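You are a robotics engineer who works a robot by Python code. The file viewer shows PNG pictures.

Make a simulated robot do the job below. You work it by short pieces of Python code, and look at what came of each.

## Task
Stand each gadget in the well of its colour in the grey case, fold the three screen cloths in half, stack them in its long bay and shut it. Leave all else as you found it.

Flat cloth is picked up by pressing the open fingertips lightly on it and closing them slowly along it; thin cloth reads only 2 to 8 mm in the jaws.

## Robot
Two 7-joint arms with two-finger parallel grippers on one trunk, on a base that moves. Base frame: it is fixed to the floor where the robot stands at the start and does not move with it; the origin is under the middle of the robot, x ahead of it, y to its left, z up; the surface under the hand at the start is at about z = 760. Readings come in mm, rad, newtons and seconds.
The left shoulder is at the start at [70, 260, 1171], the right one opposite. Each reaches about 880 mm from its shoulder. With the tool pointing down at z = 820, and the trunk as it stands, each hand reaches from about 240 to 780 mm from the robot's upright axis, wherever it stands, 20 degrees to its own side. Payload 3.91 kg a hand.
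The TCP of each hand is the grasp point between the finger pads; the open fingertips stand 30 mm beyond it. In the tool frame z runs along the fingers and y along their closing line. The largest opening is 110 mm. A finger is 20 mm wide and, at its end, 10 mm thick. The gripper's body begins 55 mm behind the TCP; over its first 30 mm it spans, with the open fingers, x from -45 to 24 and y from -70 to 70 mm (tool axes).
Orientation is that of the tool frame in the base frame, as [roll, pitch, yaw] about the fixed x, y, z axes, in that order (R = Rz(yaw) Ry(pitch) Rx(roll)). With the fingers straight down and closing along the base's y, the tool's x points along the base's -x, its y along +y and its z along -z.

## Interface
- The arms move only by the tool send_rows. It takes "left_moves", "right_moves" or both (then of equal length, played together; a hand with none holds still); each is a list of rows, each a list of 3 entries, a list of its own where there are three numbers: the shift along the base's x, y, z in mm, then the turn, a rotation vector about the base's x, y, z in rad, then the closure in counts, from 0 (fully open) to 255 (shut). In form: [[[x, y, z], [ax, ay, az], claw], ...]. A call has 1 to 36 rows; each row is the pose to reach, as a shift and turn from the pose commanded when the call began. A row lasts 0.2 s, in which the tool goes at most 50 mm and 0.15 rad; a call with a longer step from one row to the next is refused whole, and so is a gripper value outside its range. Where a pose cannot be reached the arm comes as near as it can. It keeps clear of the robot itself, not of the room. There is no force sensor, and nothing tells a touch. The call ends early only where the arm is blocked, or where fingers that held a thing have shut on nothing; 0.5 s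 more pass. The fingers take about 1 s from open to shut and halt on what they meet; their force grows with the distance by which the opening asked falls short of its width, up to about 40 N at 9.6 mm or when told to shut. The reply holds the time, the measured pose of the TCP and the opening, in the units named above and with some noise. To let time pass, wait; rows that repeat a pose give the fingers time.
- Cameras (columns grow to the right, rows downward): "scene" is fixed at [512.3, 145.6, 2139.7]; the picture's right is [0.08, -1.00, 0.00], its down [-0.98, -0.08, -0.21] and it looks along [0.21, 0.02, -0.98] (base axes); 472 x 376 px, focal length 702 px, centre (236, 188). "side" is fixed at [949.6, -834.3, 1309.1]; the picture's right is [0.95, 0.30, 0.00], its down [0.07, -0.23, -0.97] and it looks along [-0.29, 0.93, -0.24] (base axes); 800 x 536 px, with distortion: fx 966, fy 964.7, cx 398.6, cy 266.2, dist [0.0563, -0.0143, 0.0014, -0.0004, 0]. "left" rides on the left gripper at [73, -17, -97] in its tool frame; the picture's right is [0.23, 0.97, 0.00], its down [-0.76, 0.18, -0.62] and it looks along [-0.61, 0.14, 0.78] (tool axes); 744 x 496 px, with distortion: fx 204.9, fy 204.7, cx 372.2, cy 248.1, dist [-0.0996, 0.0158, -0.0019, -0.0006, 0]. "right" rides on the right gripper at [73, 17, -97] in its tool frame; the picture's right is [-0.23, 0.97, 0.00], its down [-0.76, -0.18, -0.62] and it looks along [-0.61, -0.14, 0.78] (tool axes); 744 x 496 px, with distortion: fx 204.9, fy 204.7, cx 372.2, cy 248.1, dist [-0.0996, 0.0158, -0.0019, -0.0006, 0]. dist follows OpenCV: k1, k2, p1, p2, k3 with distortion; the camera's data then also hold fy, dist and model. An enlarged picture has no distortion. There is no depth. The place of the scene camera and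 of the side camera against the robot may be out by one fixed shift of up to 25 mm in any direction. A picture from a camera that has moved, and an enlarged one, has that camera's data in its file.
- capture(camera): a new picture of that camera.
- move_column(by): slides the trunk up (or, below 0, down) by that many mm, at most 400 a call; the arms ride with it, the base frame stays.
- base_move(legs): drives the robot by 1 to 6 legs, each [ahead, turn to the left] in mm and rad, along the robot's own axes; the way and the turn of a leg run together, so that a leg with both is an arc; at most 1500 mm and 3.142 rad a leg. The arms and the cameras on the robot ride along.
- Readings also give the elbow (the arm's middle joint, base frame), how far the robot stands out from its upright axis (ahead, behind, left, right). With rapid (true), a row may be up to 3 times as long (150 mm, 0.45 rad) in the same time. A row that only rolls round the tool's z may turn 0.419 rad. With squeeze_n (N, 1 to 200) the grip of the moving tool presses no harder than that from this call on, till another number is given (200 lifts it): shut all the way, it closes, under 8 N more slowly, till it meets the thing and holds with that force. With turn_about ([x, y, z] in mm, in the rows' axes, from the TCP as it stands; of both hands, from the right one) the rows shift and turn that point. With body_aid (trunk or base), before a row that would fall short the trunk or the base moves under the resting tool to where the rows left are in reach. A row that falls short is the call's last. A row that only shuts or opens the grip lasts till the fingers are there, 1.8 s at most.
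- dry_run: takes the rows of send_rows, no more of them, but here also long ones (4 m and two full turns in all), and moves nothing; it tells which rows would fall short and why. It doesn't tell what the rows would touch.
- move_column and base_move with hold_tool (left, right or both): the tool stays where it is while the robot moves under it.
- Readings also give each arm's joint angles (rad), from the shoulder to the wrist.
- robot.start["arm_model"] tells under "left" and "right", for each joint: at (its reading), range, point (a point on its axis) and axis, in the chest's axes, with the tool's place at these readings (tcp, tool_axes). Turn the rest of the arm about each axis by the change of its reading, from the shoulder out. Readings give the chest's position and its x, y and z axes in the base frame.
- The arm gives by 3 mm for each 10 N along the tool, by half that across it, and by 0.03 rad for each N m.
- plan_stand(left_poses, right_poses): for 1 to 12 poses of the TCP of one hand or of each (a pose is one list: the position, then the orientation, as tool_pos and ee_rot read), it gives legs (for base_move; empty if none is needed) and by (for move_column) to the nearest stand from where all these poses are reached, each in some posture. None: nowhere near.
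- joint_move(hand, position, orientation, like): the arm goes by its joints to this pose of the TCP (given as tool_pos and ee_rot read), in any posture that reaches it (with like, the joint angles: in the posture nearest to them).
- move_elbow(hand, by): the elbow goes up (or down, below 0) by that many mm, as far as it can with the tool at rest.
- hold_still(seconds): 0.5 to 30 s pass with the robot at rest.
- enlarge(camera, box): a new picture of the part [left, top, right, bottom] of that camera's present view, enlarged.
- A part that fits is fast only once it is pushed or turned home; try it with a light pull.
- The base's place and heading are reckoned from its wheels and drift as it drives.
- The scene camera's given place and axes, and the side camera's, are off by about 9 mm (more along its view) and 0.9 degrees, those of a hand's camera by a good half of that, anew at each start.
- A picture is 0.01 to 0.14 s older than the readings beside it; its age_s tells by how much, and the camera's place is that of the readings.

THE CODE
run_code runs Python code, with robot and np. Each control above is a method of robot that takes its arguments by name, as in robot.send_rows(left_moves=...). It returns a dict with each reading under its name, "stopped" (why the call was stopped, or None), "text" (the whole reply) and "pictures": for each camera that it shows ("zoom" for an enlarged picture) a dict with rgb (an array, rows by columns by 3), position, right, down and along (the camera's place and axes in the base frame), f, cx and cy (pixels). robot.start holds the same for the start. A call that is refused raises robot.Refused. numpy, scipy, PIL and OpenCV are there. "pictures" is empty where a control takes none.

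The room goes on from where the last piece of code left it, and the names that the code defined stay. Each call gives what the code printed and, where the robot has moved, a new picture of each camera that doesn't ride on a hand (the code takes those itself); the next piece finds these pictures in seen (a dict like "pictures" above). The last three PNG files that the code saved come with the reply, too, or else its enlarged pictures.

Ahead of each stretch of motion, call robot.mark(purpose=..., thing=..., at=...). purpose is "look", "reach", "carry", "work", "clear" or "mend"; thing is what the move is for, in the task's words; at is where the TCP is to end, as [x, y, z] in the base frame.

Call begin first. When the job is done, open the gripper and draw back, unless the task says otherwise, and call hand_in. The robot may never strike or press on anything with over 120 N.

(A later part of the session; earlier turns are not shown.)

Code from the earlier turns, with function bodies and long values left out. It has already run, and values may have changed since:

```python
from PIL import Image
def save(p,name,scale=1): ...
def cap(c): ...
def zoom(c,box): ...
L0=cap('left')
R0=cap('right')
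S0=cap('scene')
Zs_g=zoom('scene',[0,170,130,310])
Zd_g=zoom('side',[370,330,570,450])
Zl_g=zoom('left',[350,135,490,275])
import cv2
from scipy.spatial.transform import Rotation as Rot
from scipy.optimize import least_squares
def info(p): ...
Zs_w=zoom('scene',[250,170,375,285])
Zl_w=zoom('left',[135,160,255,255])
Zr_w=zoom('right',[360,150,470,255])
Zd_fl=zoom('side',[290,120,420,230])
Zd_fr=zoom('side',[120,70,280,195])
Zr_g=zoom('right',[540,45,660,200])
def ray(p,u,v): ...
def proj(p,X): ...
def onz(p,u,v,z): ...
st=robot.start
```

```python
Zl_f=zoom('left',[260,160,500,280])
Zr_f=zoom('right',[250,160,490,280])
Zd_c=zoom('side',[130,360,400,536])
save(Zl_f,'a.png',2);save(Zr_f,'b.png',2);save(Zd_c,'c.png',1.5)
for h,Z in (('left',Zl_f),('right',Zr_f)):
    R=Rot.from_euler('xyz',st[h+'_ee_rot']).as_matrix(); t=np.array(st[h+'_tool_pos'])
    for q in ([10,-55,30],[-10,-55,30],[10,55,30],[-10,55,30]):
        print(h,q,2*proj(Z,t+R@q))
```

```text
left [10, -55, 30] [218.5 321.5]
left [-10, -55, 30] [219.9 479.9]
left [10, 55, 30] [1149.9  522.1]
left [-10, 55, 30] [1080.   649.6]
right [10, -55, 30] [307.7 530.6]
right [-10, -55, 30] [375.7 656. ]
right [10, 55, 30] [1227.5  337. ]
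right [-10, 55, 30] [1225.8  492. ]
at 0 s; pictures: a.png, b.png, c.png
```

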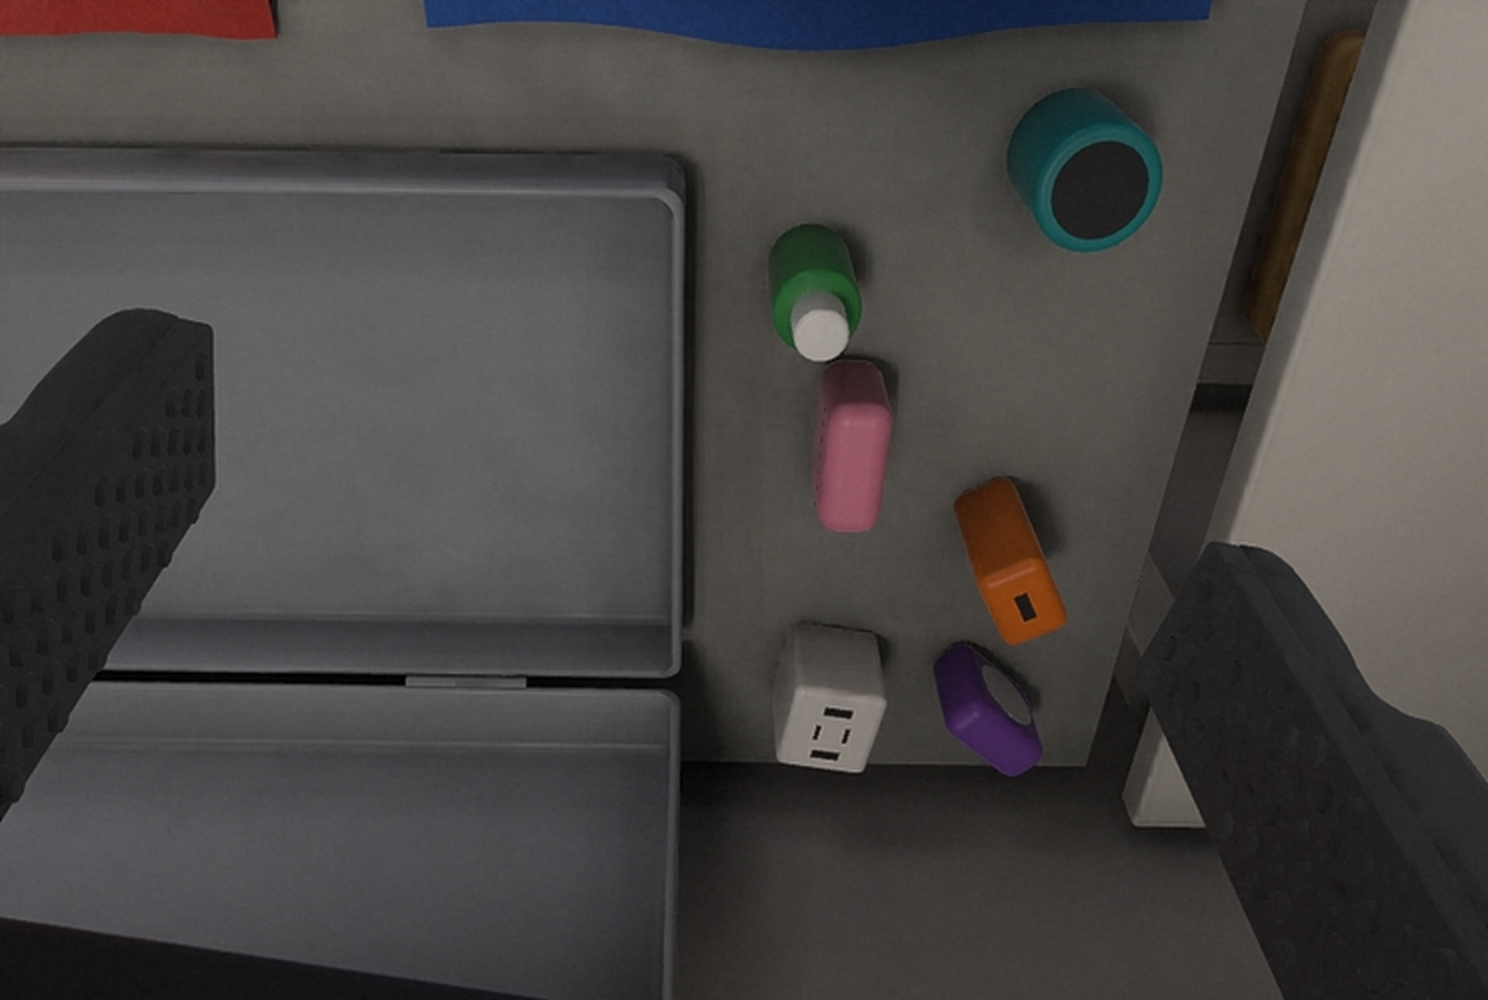

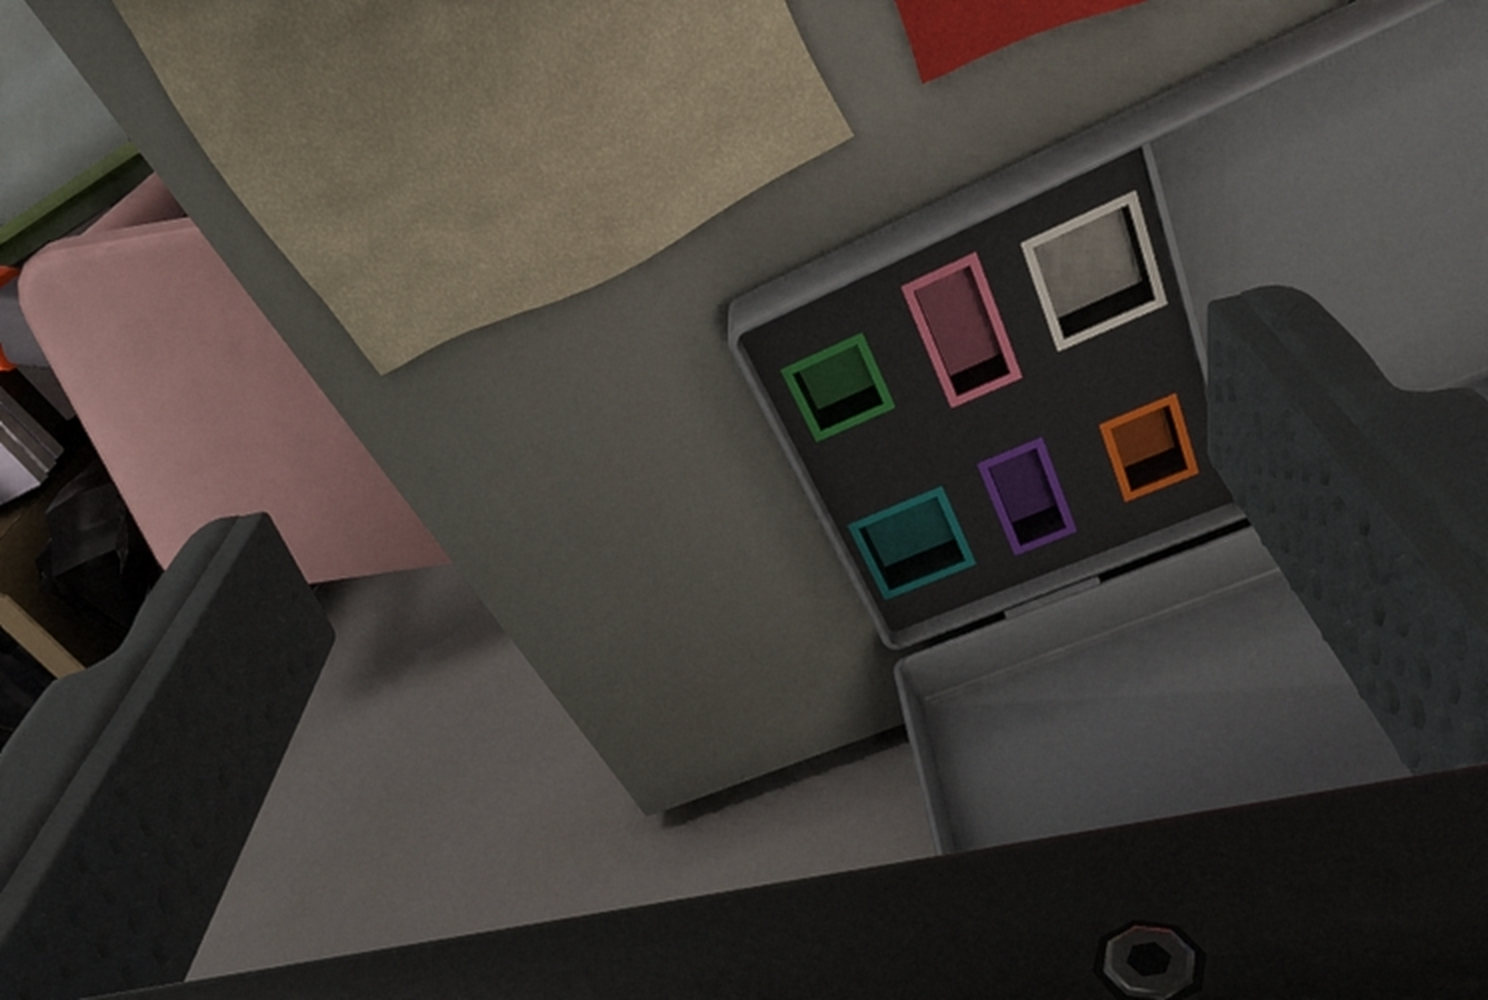

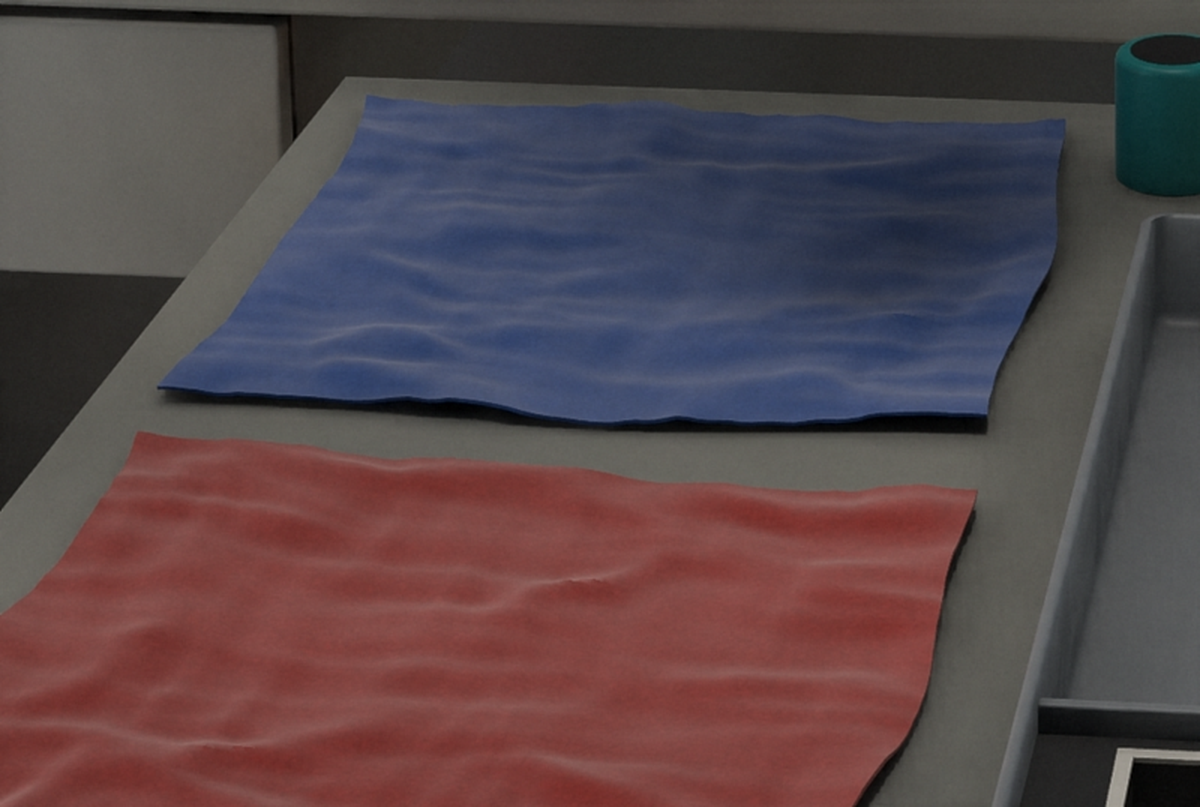

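```python
def pose(r,h):
    return np.array(r[h+'_tool_pos'],float), Rot.from_euler('xyz',r[h+'_ee_rot']).as_matrix()
OBS=[]  # cam, pic, name, (u,v), sigma_px
def add(cam,p,s,d,sig=1.5):
    for n,(u,v) in d.items(): OBS.append((cam,p,n,np.array([u/s,v/s]),sig/s))
def W(d):
    o={}
    for c,dd in d.items():
        for k,v in dd.items(): o['w_'+c+'_'+k]=v
    return o
add('scene',Zs_w,2,W(dict(orange=dict(fl=(146,169),fr=(267,152),nr=(291,303),nl=(169,320)),purple=dict(fl=(351,121),fr=(458,106),nr=(490,295),nl=(383,310)),teal=dict(fl=(525,110),fr=(690,87),nr=(719,249),nl=(554,273)),white=dict(fl=(169,470),fr=(338,446),nr=(368,629),nl=(197,654)),pink=dict(fl=(397,421),fr=(513,405),nr=(550,620),nl=(433,637)),green=dict(fl=(598,433),fr=(733,414),nr=(757,549),nl=(622,569)))))
add('left',Zl_w,1.5,W(dict(green=dict(nr=(249,199),nl=(388,201),fl=(475,333),fr=(343,331)),pink=dict(nr=(443,160),nl=(565,162),fl=(685,372),fr=(574,370)),white=dict(nr=(640,181),fr=(736,358)),teal=dict(nr=(431,472),nl=(583,474),fl=(666,600),fr=(524,598)),purple=dict(nr=(636,464),nl=(736,465),fr=(727,610)),orange=dict(nr=(825,483)))))
add('right',Zr_w,1.5,W(dict(green=dict(nr=(277,348),nl=(373,304),fl=(411,390),fr=(322,430)),pink=dict(nr=(417,250),nl=(506,210),fl=(557,355),fr=(477,391)),white=dict(nr=(556,199),nl=(690,139),fl=(726,270),fr=(601,325)),teal=dict(nr=(355,527),nl=(465,482),fl=(504,572),fr=(400,614)),purple=dict(nr=(506,456),nl=(582,425),fl=(621,534),fr=(551,562)),orange=dict(nr=(648,410),nl=(737,375),fl=(763,466),fr=(679,500)))))
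add('scene',Zs_g,1,dict(wh_f=(169,54),wh_n=(166,86.5),or_s=(80.5,186),cap=(214,317)),1)
add('left',Zl_g,1,dict(wh_f=(275,451),wh_n=(283,427.5),or_s=(390,366.5),cap=(273,209),teal=(433,127)),1)
add('right',Zr_g,1.5,dict(wh_f=(455,672),wh_n=(470,635),or_s=(670,475),cap=(524,338),teal=(738,133),b_fr=(159,303),r_fl=(59,362)))
add('side',Zd_g,1,dict(or_s=(479,137),teal=(96,173),cap=(188,207)),1.5)
add('left',Zl_f,2,dict(b_fr=(427,28),b_fl=(1209,18),r_fl=(277,38),t_fl=(1086,766)),2)
add('side',Zd_c,1.5,dict(b_fr=(988,414),b_fl=(1066,120),r_fl=(977,490),w_white_nl=(1117,748)),2)
add('scene',S0,3,dict(b_fr=(467,963),r_fl=(545,944),r_fr=(925,911),y_fl=(977,892),y_fr=(1350,839),t_fr=(1297,366)),2.5)
add('right',Zr_f,2,dict(r_fr=(922,83),y_fl=(854,136),y_fr=(383,376),t_fr=(648,815)),2)
add('left',L0,2,dict(r_fr=(377,282),y_fl=(350,291),y_fr=(146,297)),2)
add('right',R0,2,dict(b_fl=(1281,78)),2)
TOBS=[] # cam,pic,toolpose,name/q,(uv),sig
def addt(cam,p,s,ps,d,sig=2):
    for n,(u,v) in d: TOBS.append((cam,p,ps,n,np.array([u/s,v/s]),sig/s))
PL,PR=pose(st,'left'),pose(st,'right')
addt('side',Zd_fl,1,PL,[(('f',1,1),(433,379)),(('f',-1,1),(499,383)),(('f',-1,-1),(362,453))],3)
addt('side',Zd_fr,1,PR,[(('f',1,1),(486,387)),(('f',-1,1),(569,391)),(('f',-1,-1),(304,466))],4)
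addt('left',Zl_f,2,PL,[(('f',1,-1),(213,326)),(('f',-1,-1),(215,487)),(('f',1,1),(1210,543)),(('f',-1,1),(1139,668))],3)
addt('right',Zr_f,2,PR,[(('f',1,-1),(266,513)),(('f',-1,-1),(335,637)),(('f',1,1),(1209,303)),(('f',-1,1),(1209,450))],3)
addt('left',L0,2,PL,[(('s',1,-1),(412,618)),(('s',0,-1),(594,649)),(('s',0,1),(981,693)),(('s',1,1),(1095,699))],2)
addt('right',R0,2,PR,[(('s',1,-1),(429,652)),(('s',0,-1),(536,640)),(('s',0,1),(874,592)),(('s',1,1),(1032,563))],2)
CAMS=['scene','side','left','right']
def corr(p,c):
    q=dict(p); A=np.stack([p['right'],p['down'],p['along']],1)
    U,_,Vt=np.linalg.svd(A); A=U@Vt
    A2=A@Rot.from_rotvec(c[3:6]).as_matrix()
    q['position']=p['position']+A@c[:3]+(c[6:9] if len(c)>6 else 0)
    q['right'],q['down'],q['along']=A2.T
    return q
def tri(obs):
    A=np.zeros((3,3));b=np.zeros(3)
    for p,uv in obs:
        d=ray(p,*uv);M=np.eye(3)-np.outer(d,d);A+=M;b+=M@p['position']
    return np.linalg.solve(A,b)
def BA(verbose=True):
    global CAL,PTS,GP
    names=sorted({o[2] for o in OBS if sum(1 for q in OBS if q[2]==o[2])>1}); ix={n:i for i,n in enumerate(names)}
    X0=[tri([(o[1],o[3]) for o in OBS if o[2]==n]) for n in names]
    g0=np.array([9.5,55,30,24,25,52,-62,790])
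    x0=np.r_[np.zeros(27),g0,np.ravel(X0)]
    def cal(x):
        return {c:np.r_[x[6*i:6*i+3],x[6*i+3:6*i+6]/1000,x[24:27] if i<2 else np.zeros(3)] for i,c in enumerate(CAMS)}
    def f(x,lab=False):
        C=cal(x);g=x[27:35];X=x[35:].reshape(-1,3);r=[];cache={};labs=[]
        def cp(c,p):
            if id(p) not in cache: cache[id(p)]=corr(p,C[c])
            return cache[id(p)]
        for c,p,n,uv,s in OBS:
            if n in ix: r+=list((proj(cp(c,p),X[ix[n]])-uv)/s); labs.append((c,n))
        for c,p,(t,R),n,uv,s in TOBS:
            q=[n[1]*g[0],n[2]*g[1],g[2]] if n[0]=='f' else [g[3],n[2]*g[4+n[1]],g[6]]
            r+=list((proj(cp(c,p),t+R@q)-uv)/s); labs.append((c,n))
        if lab: return labs,np.reshape(r,(-1,2))
        for i in range(4):
            k=1 if i<2 else .55
            r+=list(x[6*i:6*i+6]/(k*np.array([6,6,10,10,10,10])))
        r+=list(x[24:27]/12)
        r+=list((g-g0)/np.array([.5,.3,.3,1.5,20,20,20,50]))
        for n in names:
            if n.startswith('w_'): r.append((X[ix[n],2]-g[7])/0.2)
        return np.array(r)
    s=least_squares(f,x0,loss='soft_l1',x_scale='jac')
    CAL=cal(s.x);PTS={n:s.x[35:].reshape(-1,3)[ix[n]] for n in names};GP=s.x[27:35]
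    cov=np.linalg.inv(s.jac.T@s.jac);sd=np.sqrt(np.diag(cov))
    if verbose:
        print('cost',s.cost,len(s.fun)-len(s.x));print(s.x[:24].reshape(4,6),s.x[24:27],GP);print(sd[:24].reshape(4,6))
        labs,r=f(s.x,True)
        for l,e in zip(labs,r):
            if np.abs(e).max()>1.8: print('res',l,e)
        for n in names: print(n,PTS[n],sd[35:].reshape(-1,3)[ix[n]])
BA()
```

```text
cost 21.86914822972232 172
[[ 1.   1.  -1.8  4.5 10.2  1.7]
 [ 0.4 -1.1  4.5  1.   0.9 -5. ]
 [-1.9 -2.2  8.8  3.9 -9.1 -2.9]
 [ 2.2  4.1  3.   9.   8.   8.8]] [-4.9  3.   4.8] [  9.5  55.5  30.   23.1  25.   45.7 -63.5 787. ]
[[5.4 5.5 5.4 5.1 4.6 1.9]
 [5.1 5.  7.  1.7 1.7 3.2]
 [0.3 0.4 1.1 2.6 1.7 1.4]
 [0.3 0.5 1.2 2.6 1.5 1.2]]
res ('right', ('f', -1, 1)) [-0.2  2. ]
b_fl [471.5 533.5 764.4] [1.  1.3 1.7]
b_fr [530.4 291.6 765.6] [1.  0.7 1.4]
cap [577.6 432.4 824.2] [0.9 0.8 1.3]
or_s [661.6 537.1 825.3] [1.  1.1 1.3]
r_fl [544.8 244.2 764.7] [1.1 0.7 1.4]
r_fr [585.8  -2.  760.5] [1.5 0.8 2.9]
t_fr [ 976.  -238.4  758. ] [3.7 1.9 4.7]
teal [519.7 506.9 805.2] [0.9 1.1 1.4]
w_green_fl [717.2 -37.5 787. ] [1.4 0.6 1.5]
w_green_fr [726.  -77.5 787. ] [1.4 0.7 1.5]
w_green_nl [677.1 -46.4 787. ] [1.3 0.6 1.5]
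w_green_nr [686.1 -86.5 787. ] [1.4 0.6 1.5]
w_orange_fl [787.2 102.8 787. ] [1.4 0.7 1.5]
w_orange_fr [795.3  66.7 787. ] [1.5 0.7 1.5]
w_orange_nl [741.7  92.8 787. ] [1.3 0.7 1.5]
w_orange_nr [749.5  56.5 787. ] [1.4 0.6 1.5]
w_pink_fl [716.3  22.7 787. ] [1.3 0.6 1.5]
w_pink_fr [723.8 -11.6 787. ] [1.4 0.6 1.5]
w_pink_nl [652.7   8.7 787. ] [1.2 0.6 1.5]
w_pink_nr [660.2 -25.8 787. ] [1.3 0.6 1.5]
w_purple_fl [806.8  41.6 787. ] [1.5 0.7 1.5]
w_purple_fr [814.    9.6 787. ] [1.5 0.7 1.5]
w_purple_nl [749.5  29.  787. ] [1.4 0.6 1.5]
w_purple_nr [756.5  -3.2 787. ] [1.4 0.6 1.5]
w_teal_fl [814.4 -10.8 787. ] [1.5 0.7 1.5]
w_teal_fr [825.4 -60.3 787. ] [1.6 0.7 1.5]
w_teal_nl [764.8 -21.9 787. ] [1.5 0.6 1.5]
w_teal_nr [775.8 -71.5 787. ] [1.5 0.7 1.5]
w_white_fl [696.3  89.7 787. ] [1.3 0.6 1.5]
w_white_fr [707.4  40.1 787. ] [1.3 0.6 1.5]
w_white_nl [642.5  77.9 787. ] [1.2 0.6 1.5]
w_white_nr [653.5  28.  787. ] [1.2 0.5 1.5]
wh_f [763.8 491.5 808.8] [1.3 1.2 1.8]
wh_n [740.3 490.5 808.5] [1.3 1.2 1.8]
y_fl [599.6 -34.1 762.6] [1.5 0.9 3. ]
y_fr [ 653.7 -276.7  763.1] [1.9 1.7 2.9]
at 0 s; pictures: none, as the robot has not moved
```

```python
def C(cam,p): return corr(p,CAL[cam])
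angs=[]
for c in ('green','orange','pink','purple','teal','white'):
    P={k:PTS['w_%s_%s'%(c,k)] for k in ('fl','fr','nl','nr')}
    a=(P['fl']+P['fr']-P['nl']-P['nr'])/2;b=(P['fl']+P['nl']-P['fr']-P['nr'])/2
    angs+=[np.arctan2(a[1],a[0]),np.arctan2(-b[0],b[1])]
    print(c,sum(P.values())/4,np.linalg.norm(a).round(1),np.linalg.norm(b).round(1))
TH=np.mean(angs);print(np.degrees(angs),np.degrees(TH))
RC=Rot.from_euler('z',TH).as_matrix()
def toC(X): return np.asarray(X,float)@RC
def toB(X): return np.asarray(X,float)@RC.T
def ortho(p,z,u0,u1,v0,v1,s=1.5,grid=50,name=None,frame=None):
    # case-frame top view: up=+u, left=+v
    H=int((u1-u0)*s);Wd=int((v1-v0)*s)
    uu,vv=np.meshgrid(u1-(np.arange(H)+.5)/s,v1-(np.arange(Wd)+.5)/s,indexing='ij')
    X=np.stack([uu,vv,np.full_like(uu,z)],-1)
    X=toB(X)
    px=proj(p,X).astype(np.float32)-0.5
    bad=((X-p['position'])@p['along'])<1
    px[bad]=-10
    im=cv2.remap(p['rgb'],px[...,0],px[...,1],cv2.INTER_CUBIC)
    im=np.clip(255*(im/255.)**0.75,0,255).astype(np.uint8)
    if grid:
        ov=im.copy()
        for u in np.arange(np.ceil(u0/grid)*grid,u1,grid):
            y=int((u1-u)*s);cv2.line(ov,(0,y),(Wd,y),(255,255,0),1)
        for v in np.arange(np.ceil(v0/grid)*grid,v1,grid):
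            x=int((v1-v)*s);cv2.line(ov,(x,0),(x,H),(255,255,0),1)
        im=cv2.addWeighted(im,.75,ov,.25,0)
        for u in np.arange(np.ceil(u0/grid)*grid,u1,grid):
            cv2.putText(im,'%d'%u,(2,int((u1-u)*s)-2),0,.4,(255,255,0),1)
        for v in np.arange(np.ceil(v0/grid)*grid,v1,grid):
            cv2.putText(im,'%d'%v,(int((v1-v)*s)+2,12),0,.4,(255,255,0),1)
    if name: Image.fromarray(im).save(name)
    return im
ortho(C('right',R0),761,200,1000,-520,520,1.4,name='a.png')
ortho(C('left',L0),761,200,1000,-520,620,1.3,name='b.png')
ortho(C('scene',S0),800,500,1000,-400,500,1.6,name='c.png');
for n in PTS: 
    if not n.startswith('w_'): print(n,toC(PTS[n]))
```

```text
green [701.6 -62.  787. ] 41.0 41.0
orange [768.4  79.7 787. ] 46.8 37.0
pink [688.2  -1.5 787. ] 65.1 35.2
purple [781.7  19.3 787. ] 58.8 32.9
teal [795.1 -41.1 787. ] 50.9 50.8
white [674.9  58.9 787. ] 55.1 51.0
[12.6 12.5 12.5 12.4 12.5 12.4 12.5 12.5 12.7 12.6 12.5 12.6] 12.517348537016854
b_fl [575.9 418.6 764.4]
b_fr [581.  169.7 765.6]
cap [657.6 296.9 824.2]
or_s [762.3 381.  825.3]
r_fl [584.8 120.4 764.7]
r_fr [ 571.5 -128.9  760.5]
t_fr [ 901.2 -444.2  758. ]
teal [617.2 382.3 805.2]
wh_f [852.2 314.3 808.8]
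wh_n [829.  318.4 808.5]
y_fl [ 577.9 -163.2  762.6]
y_fr [ 578.2 -411.8  763.1]
at 0 s; pictures: a.png, b.png, c.png
```

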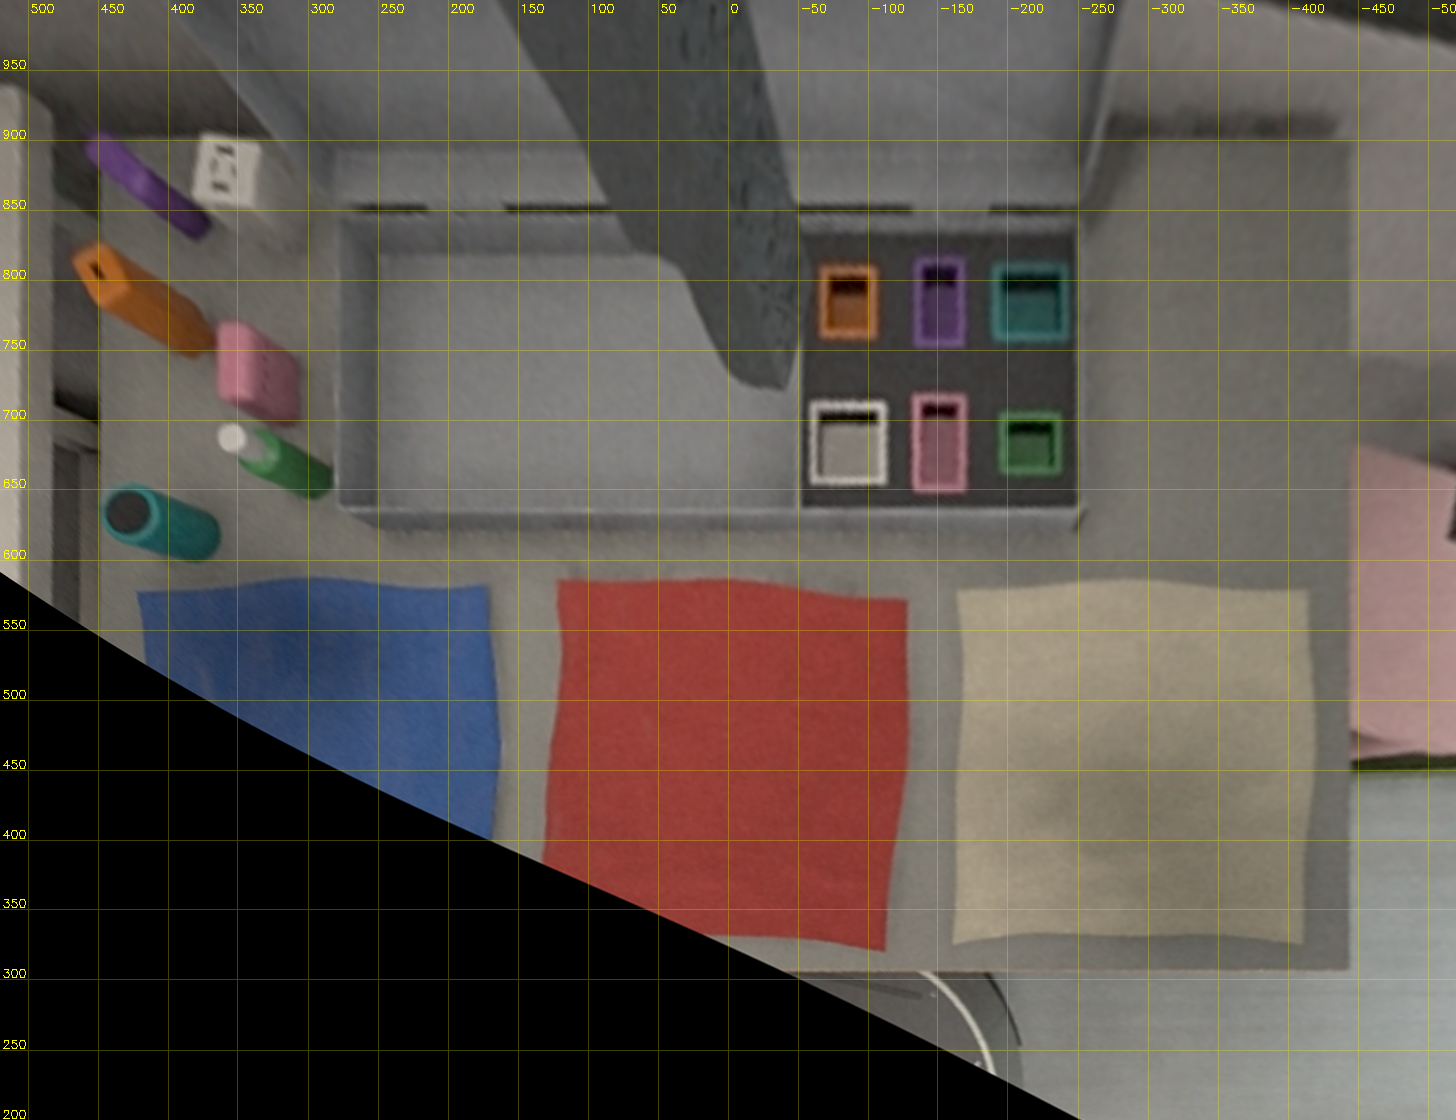

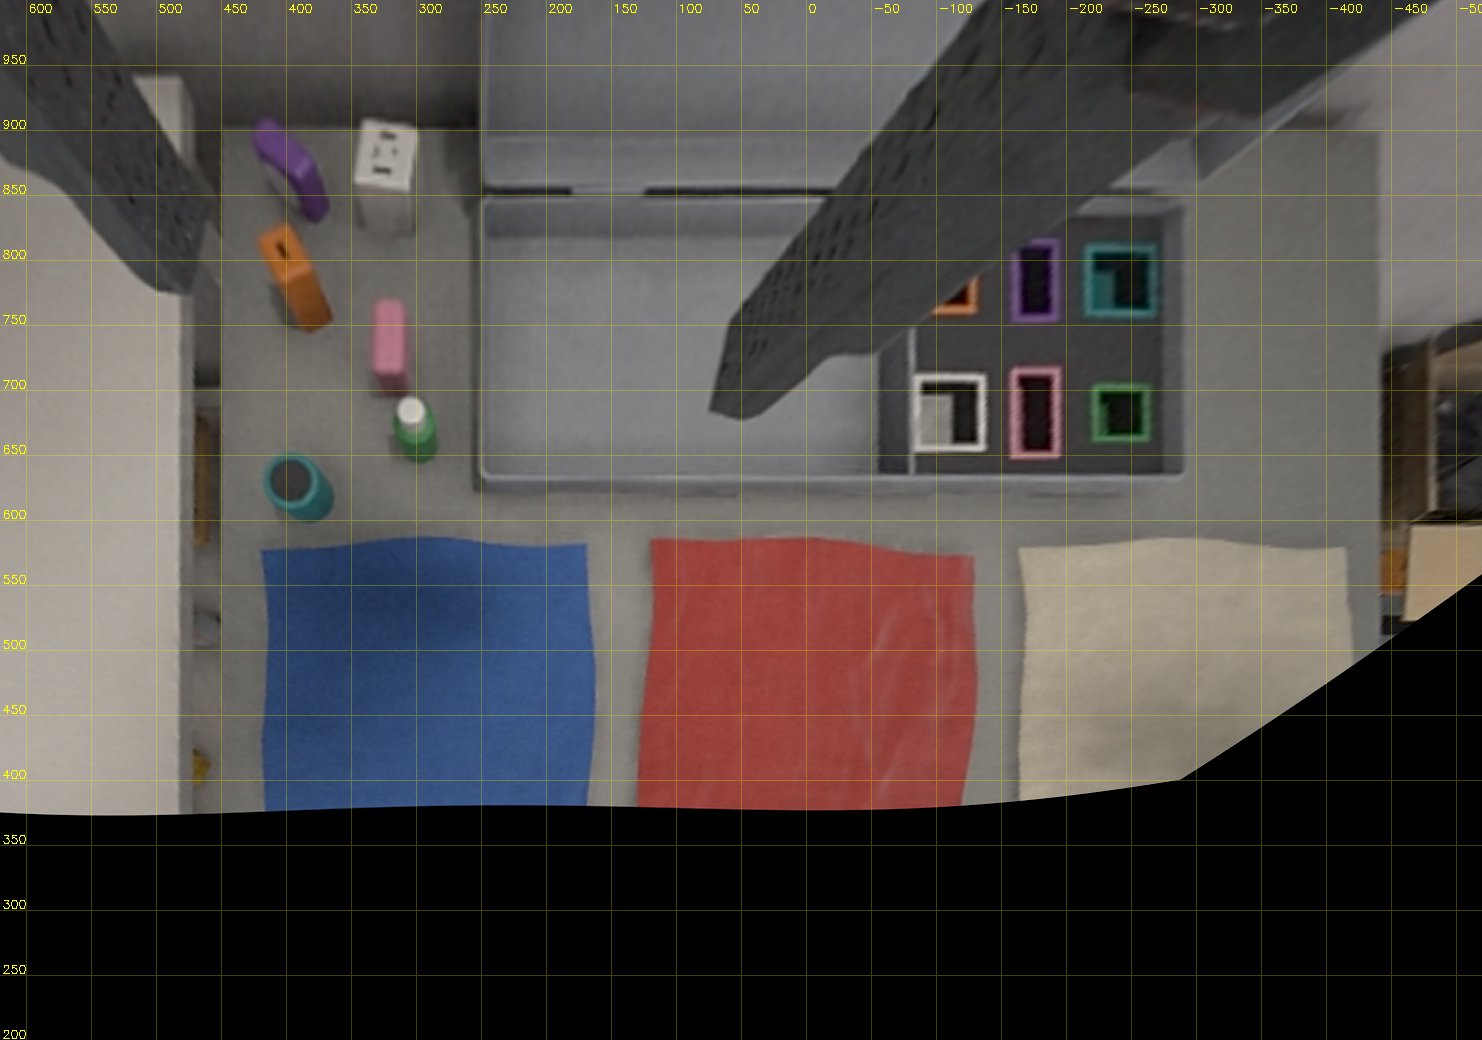

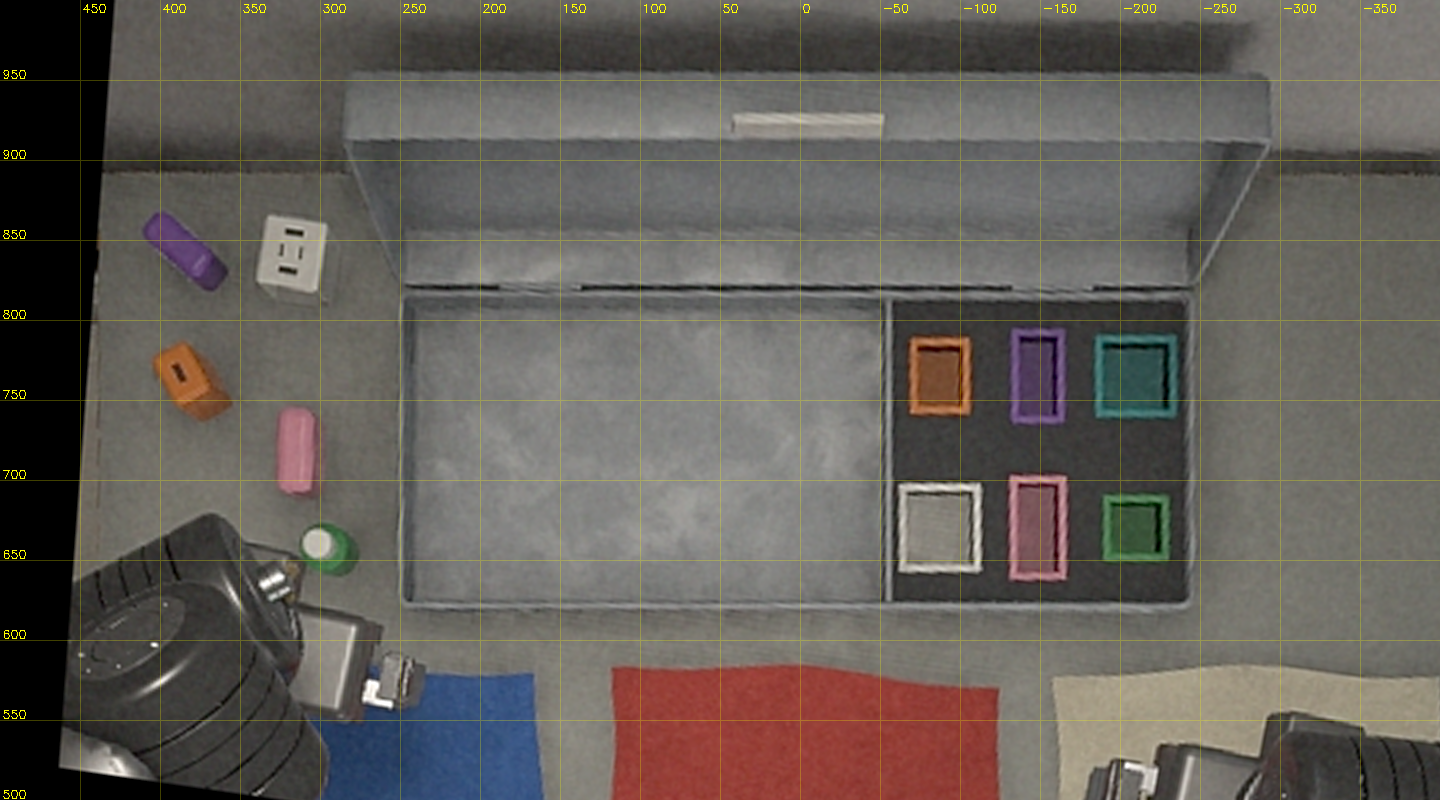

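```python
GUESS=dict(teal=(617,382,782),green=(657.5,297,790),pink=(718,313,782),orange=(762,381,792),white=(840.6,316,785),purple=(843,385,785))
def zoom_at(cam,base,X,half_mm):
    p=C(cam,base);uv=proj(p,X)
    pts=np.array([np.array(X)+half_mm*np.array(d) for d in ((1,0,0),(-1,0,0),(0,1,0),(0,-1,0),(0,0,1),(0,0,-1))])
    q=proj(p,pts);H,Wd=base['rgb'].shape[:2]
    box=[max(0,q[:,0].min()),max(0,q[:,1].min()),min(Wd,q[:,0].max()),min(H,q[:,1].max())]
    return zoom(cam,[int(round(b)) for b in box])
GZ={}
for cam,base in (('scene',S0),('left',L0),('right',R0)):
    ims=[]
    for g,X in GUESS.items():
        z=zoom_at(cam,base,toB(X),50);GZ[g,cam]=z
        im=Image.fromarray(z['rgb']);ims.append(np.array(im.resize((500,int(500*im.height/im.width)))))
    Image.fromarray(np.vstack([np.hstack(ims[:3]),np.hstack(ims[3:])])).save('g_%s.png'%cam)
    print(cam,z['f'])
```

```text
scene 5383.9
left 2682.7
right 2438.8
at 0 s; pictures: g_scene.png, g_left.png, g_right.png
```

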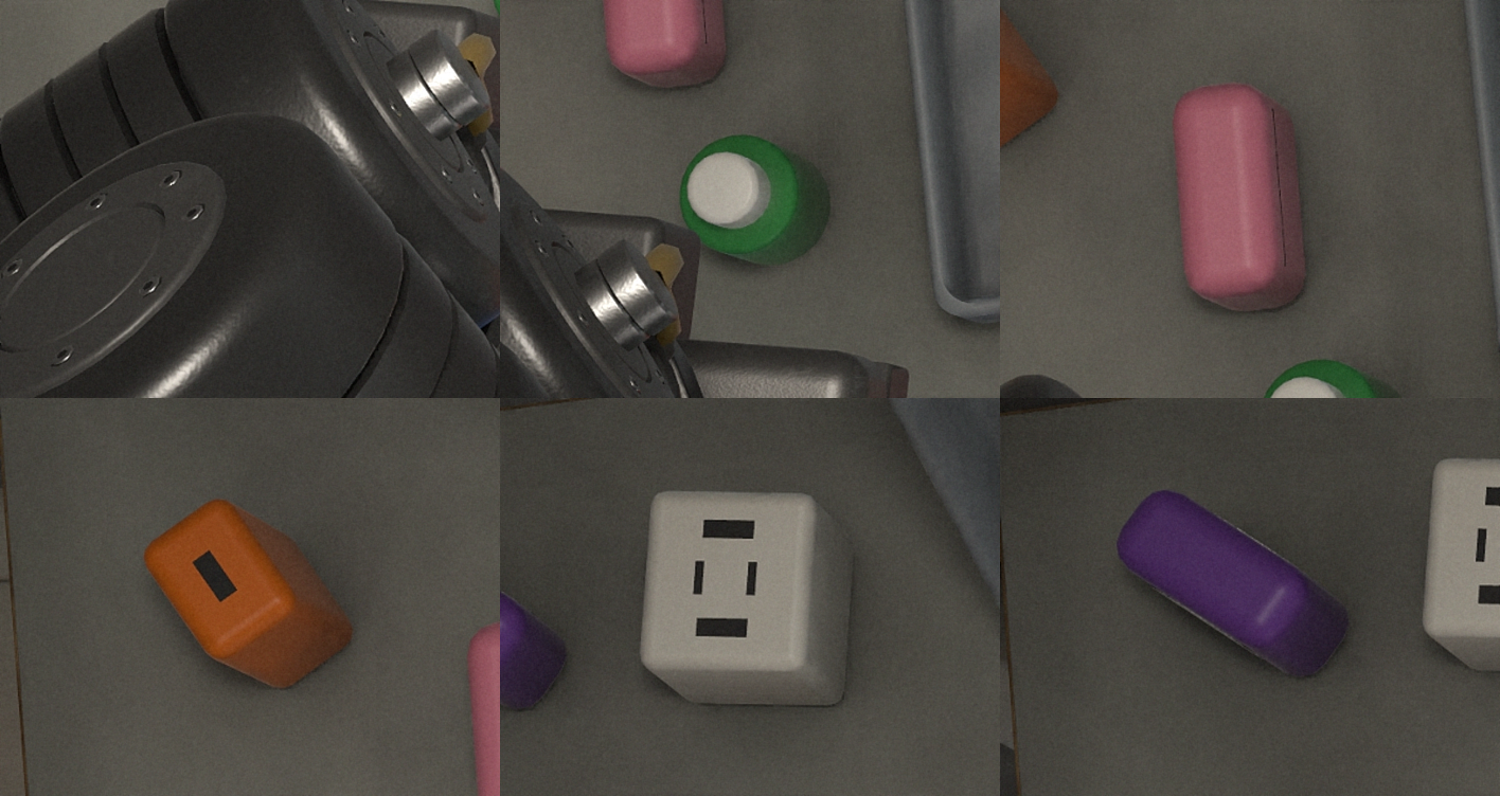

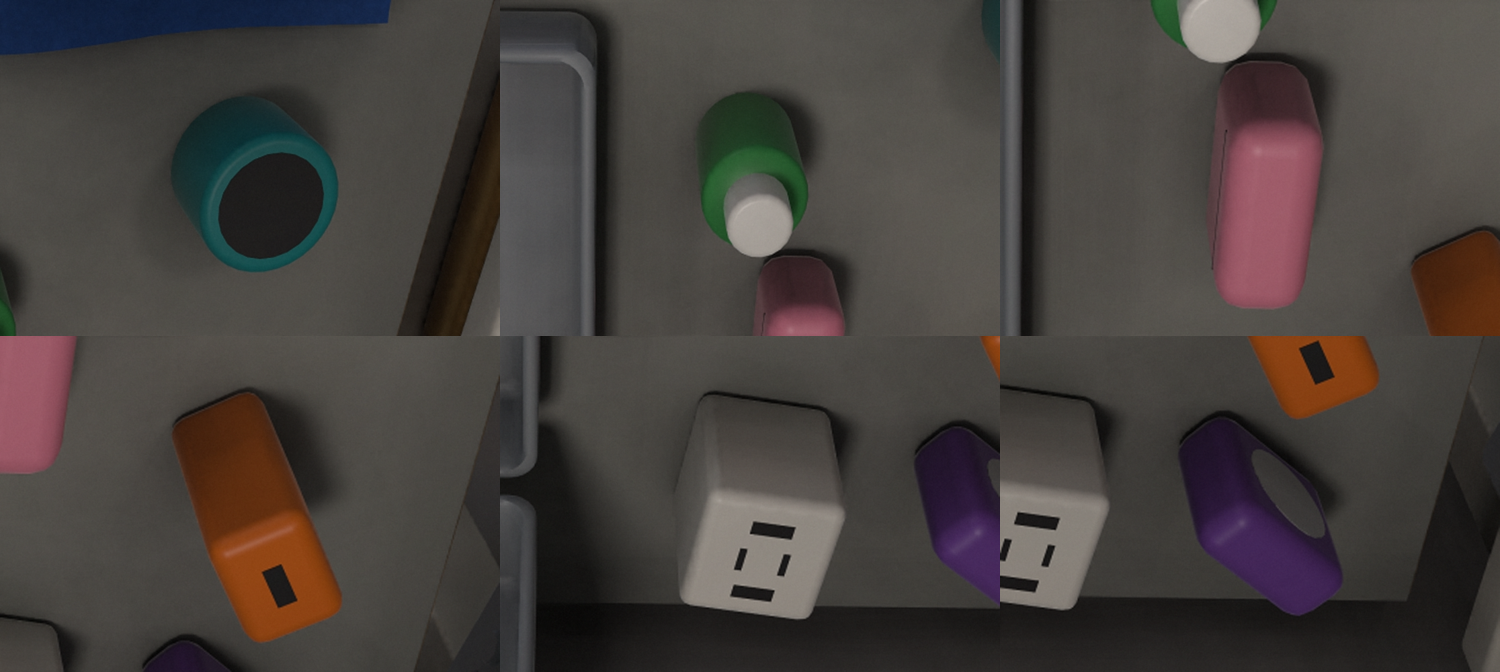

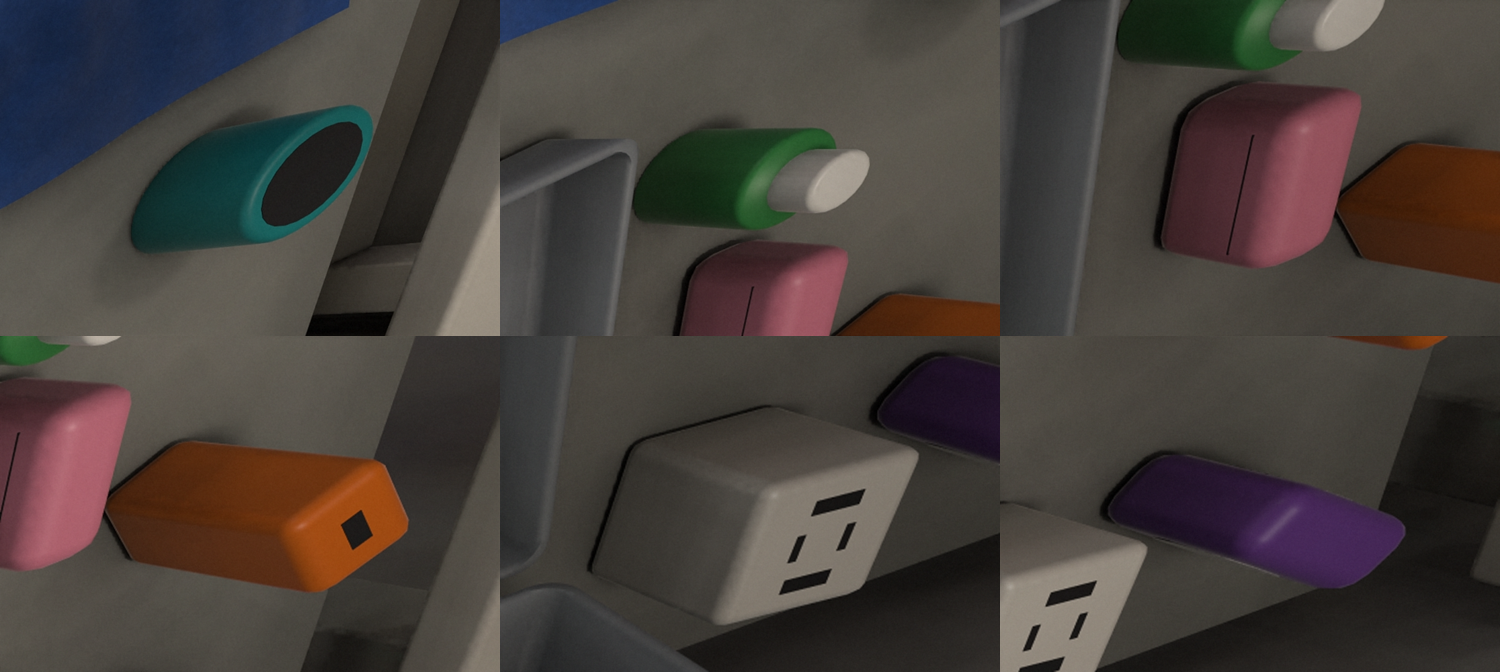

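```python
from scipy import ndimage as ndi
HUE=dict(teal=(80,100),green=(50,78),pink=(160,180),orange=(4,20),purple=(125,150))
def mask(rgb,g,seed=None):
    hsv=cv2.cvtColor(cv2.GaussianBlur(rgb,(0,0),1.0),cv2.COLOR_RGB2HSV)
    if g=='white': m=(hsv[...,2]>105)&(hsv[...,1]<70)
    else:
        a,b=HUE[g]; m=(hsv[...,0]>=a)&(hsv[...,0]<=b)&(hsv[...,1]>(70 if g in('pink','purple') else 110))&(hsv[...,2]>22)
    m=ndi.binary_opening(m,iterations=2)
    lab,n=ndi.label(m)
    if n==0: return m
    k=np.argmax(np.bincount(lab.ravel())[1:])+1
    return ndi.binary_fill_holes(lab==k)
sph=np.array([[np.cos(a)*np.cos(b),np.sin(a)*np.cos(b),np.sin(b)] for a in np.linspace(0,2*np.pi,24,endpoint=False) for b in np.linspace(-np.pi/2,np.pi/2,11)])
def shape(g,x):
    u,v,yaw,a,b,z0,z1,r=x
    if g in('teal','green'):
        t=np.linspace(0,2*np.pi,60,endpoint=False)[:,None];ph=np.linspace(0,np.pi/2,5)[None]
        rr=a/2-r+r*np.cos(ph)
        P=np.concatenate([np.stack([rr*np.cos(t),rr*np.sin(t),0*t+zz],-1).reshape(-1,3) for zz in (z1-r+r*np.sin(ph),z0+r-r*np.sin(ph))])
    else:
        c=np.array([[i*(a/2-r),j*(b/2-r),z] for i in(-1,1) for j in(-1,1) for z in(z0+r,z1-r)])
        P=(c[:,None]+r*sph[None]).reshape(-1,3)
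    return toB(P@Rot.from_euler('z',yaw).as_matrix().T+[u,v,0])
dirs=np.array([[np.cos(a),np.sin(a)] for a in np.linspace(0,2*np.pi,48,endpoint=False)])
X0=dict(teal=[617,382,0,38,38,760,805,3],green=[657.5,297,0,28,28,760,806,3],pink=[718,313,0,52,22,760,805,5],orange=[762,381,.5,34,24,760,825,4],purple=[843,385,.85,46,20,760,808,4])
GF={}
for g,x0 in X0.items():
    V=[]
    for cam in('scene','left','right'):
        if g=='teal' and cam=='scene':continue
        z=GZ[g,cam];m=mask(z['rgb'],g);yy,xx=np.nonzero(m);p=C(cam,z)
        V.append((p,(np.c_[xx,yy]+.5).dot(dirs.T).max(0),np.linalg.norm(toB([x0[0],x0[1],785])-p['position'])/p['f']))
    def f(x):
        P=shape(g,x);return np.concatenate([((proj(p,P)@dirs.T).max(0)-s)*k/.3 for p,s,k in V]+[(np.array(x)-x0)/[50,50,5,20,20,20,20,5]])
    s=least_squares(f,x0,loss='soft_l1');GF[g]=s.x
    print(g,s.x,'yaw',np.degrees(s.x[2]).round(1),'rms',(np.sqrt(np.mean(s.fun**2))*.3).round(2))
ims=[ortho(C(c,GZ['white',c]),808.6,800,880,276,356,6,grid=10) for c in('scene','left','right')]
Image.fromarray(np.hstack(ims)).save('a.png')
ims=[ortho(C(c,z),787,615,830,-255,-40,3.5,grid=10) for c,z in(('scene',Zs_w),('right',Zr_w))]
Image.fromarray(np.hstack(ims)).save('b.png')
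WELL={c:toC(sum(PTS['w_%s_%s'%(c,k)] for k in('fl','fr','nl','nr'))/4) for c in GUESS};print(WELL)
```

```text
teal [617.8 382.8  -0.   38.4  38.  758.7 803.5   0.3] yaw -1.7 rms 0.83
green [658.8 299.    0.1  25.5  28.  754.5 805.4   1.4] yaw 8.5 rms 3.14
pink [718.9 315.7  -0.   52.   22.5 760.6 805.4   6.6] yaw -1.1 rms 0.67
orange [762.3 381.3   0.5  35.9  25.5 758.9 825.1   4.9] yaw 28.7 rms 0.2
purple [846.4 387.7   0.9  46.5  20.9 759.4 809.    6.5] yaw 49.1 rms 0.65
{'teal': array([ 767.3, -212.5,  787. ]), 'green': array([ 671.5, -212.6,  787. ]), 'pink': array([ 671.6, -150.6,  787. ]), 'orange': array([767.4, -88.7, 787. ]), 'white': array([671.6, -88.8, 787. ]), 'purple': array([ 767.3, -150.6,  787. ])}
at 0 s; pictures: a.png, b.png
```

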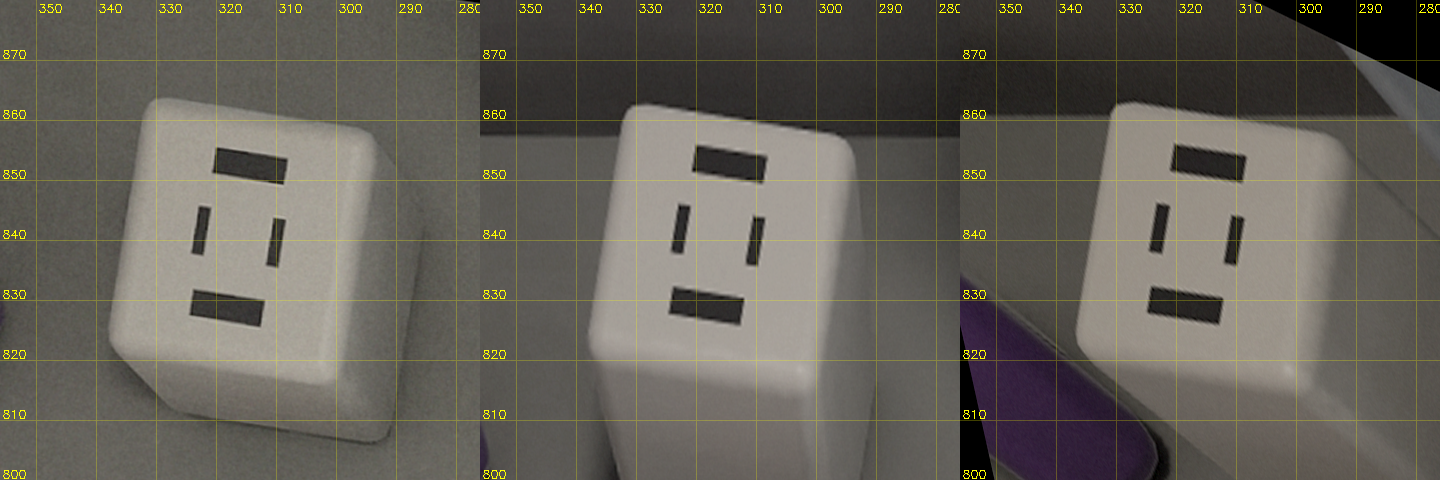

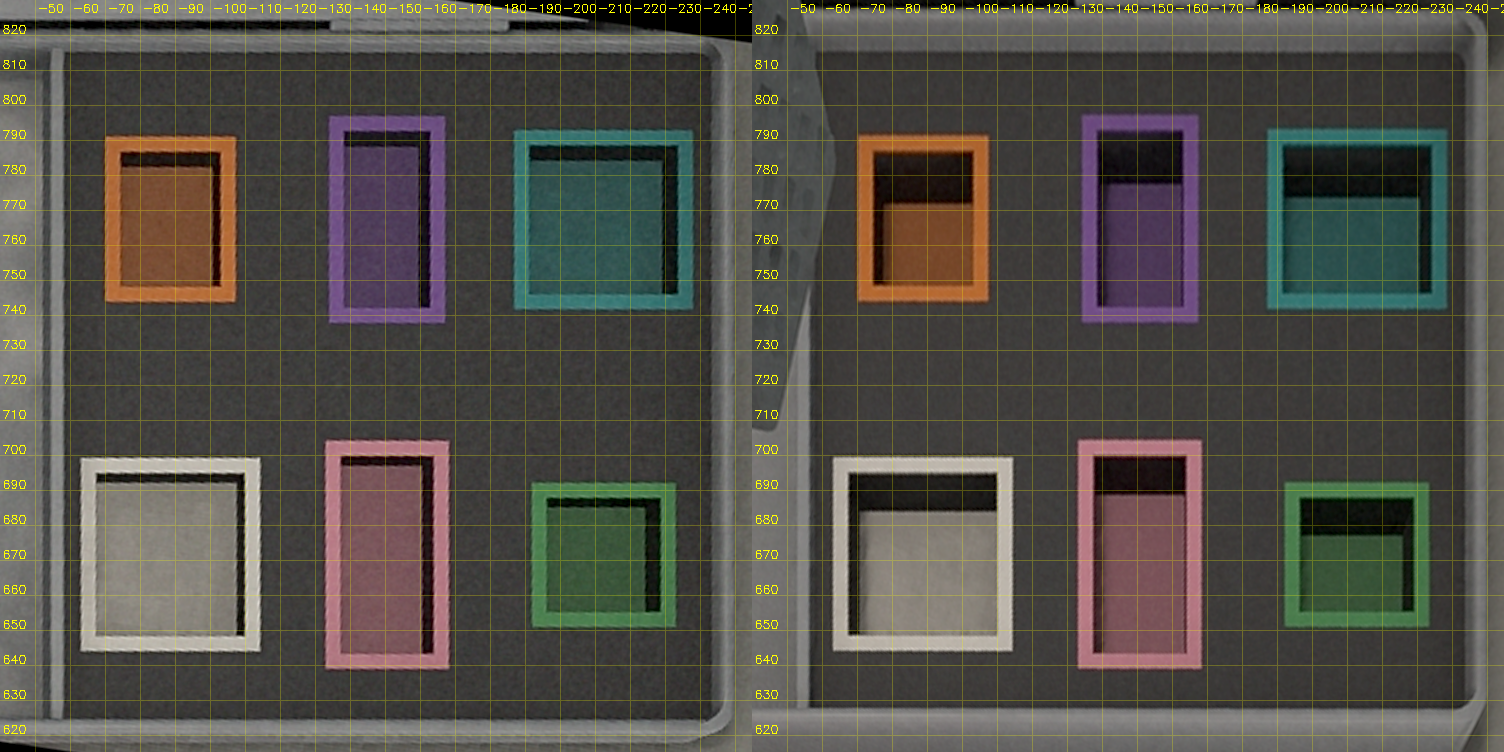

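```python
Zd_lid=zoom('side',[480,255,720,536])
Zd_h=zoom('side',[545,260,645,360])
Zs_lid=zoom('scene',[60,85,380,220])
save(Zd_lid,'a.png',2);save(Zd_h,'b.png',1);save(Zs_lid,'c.png',3)
```

```text
at 0 s; pictures: a.png, b.png, c.png
```

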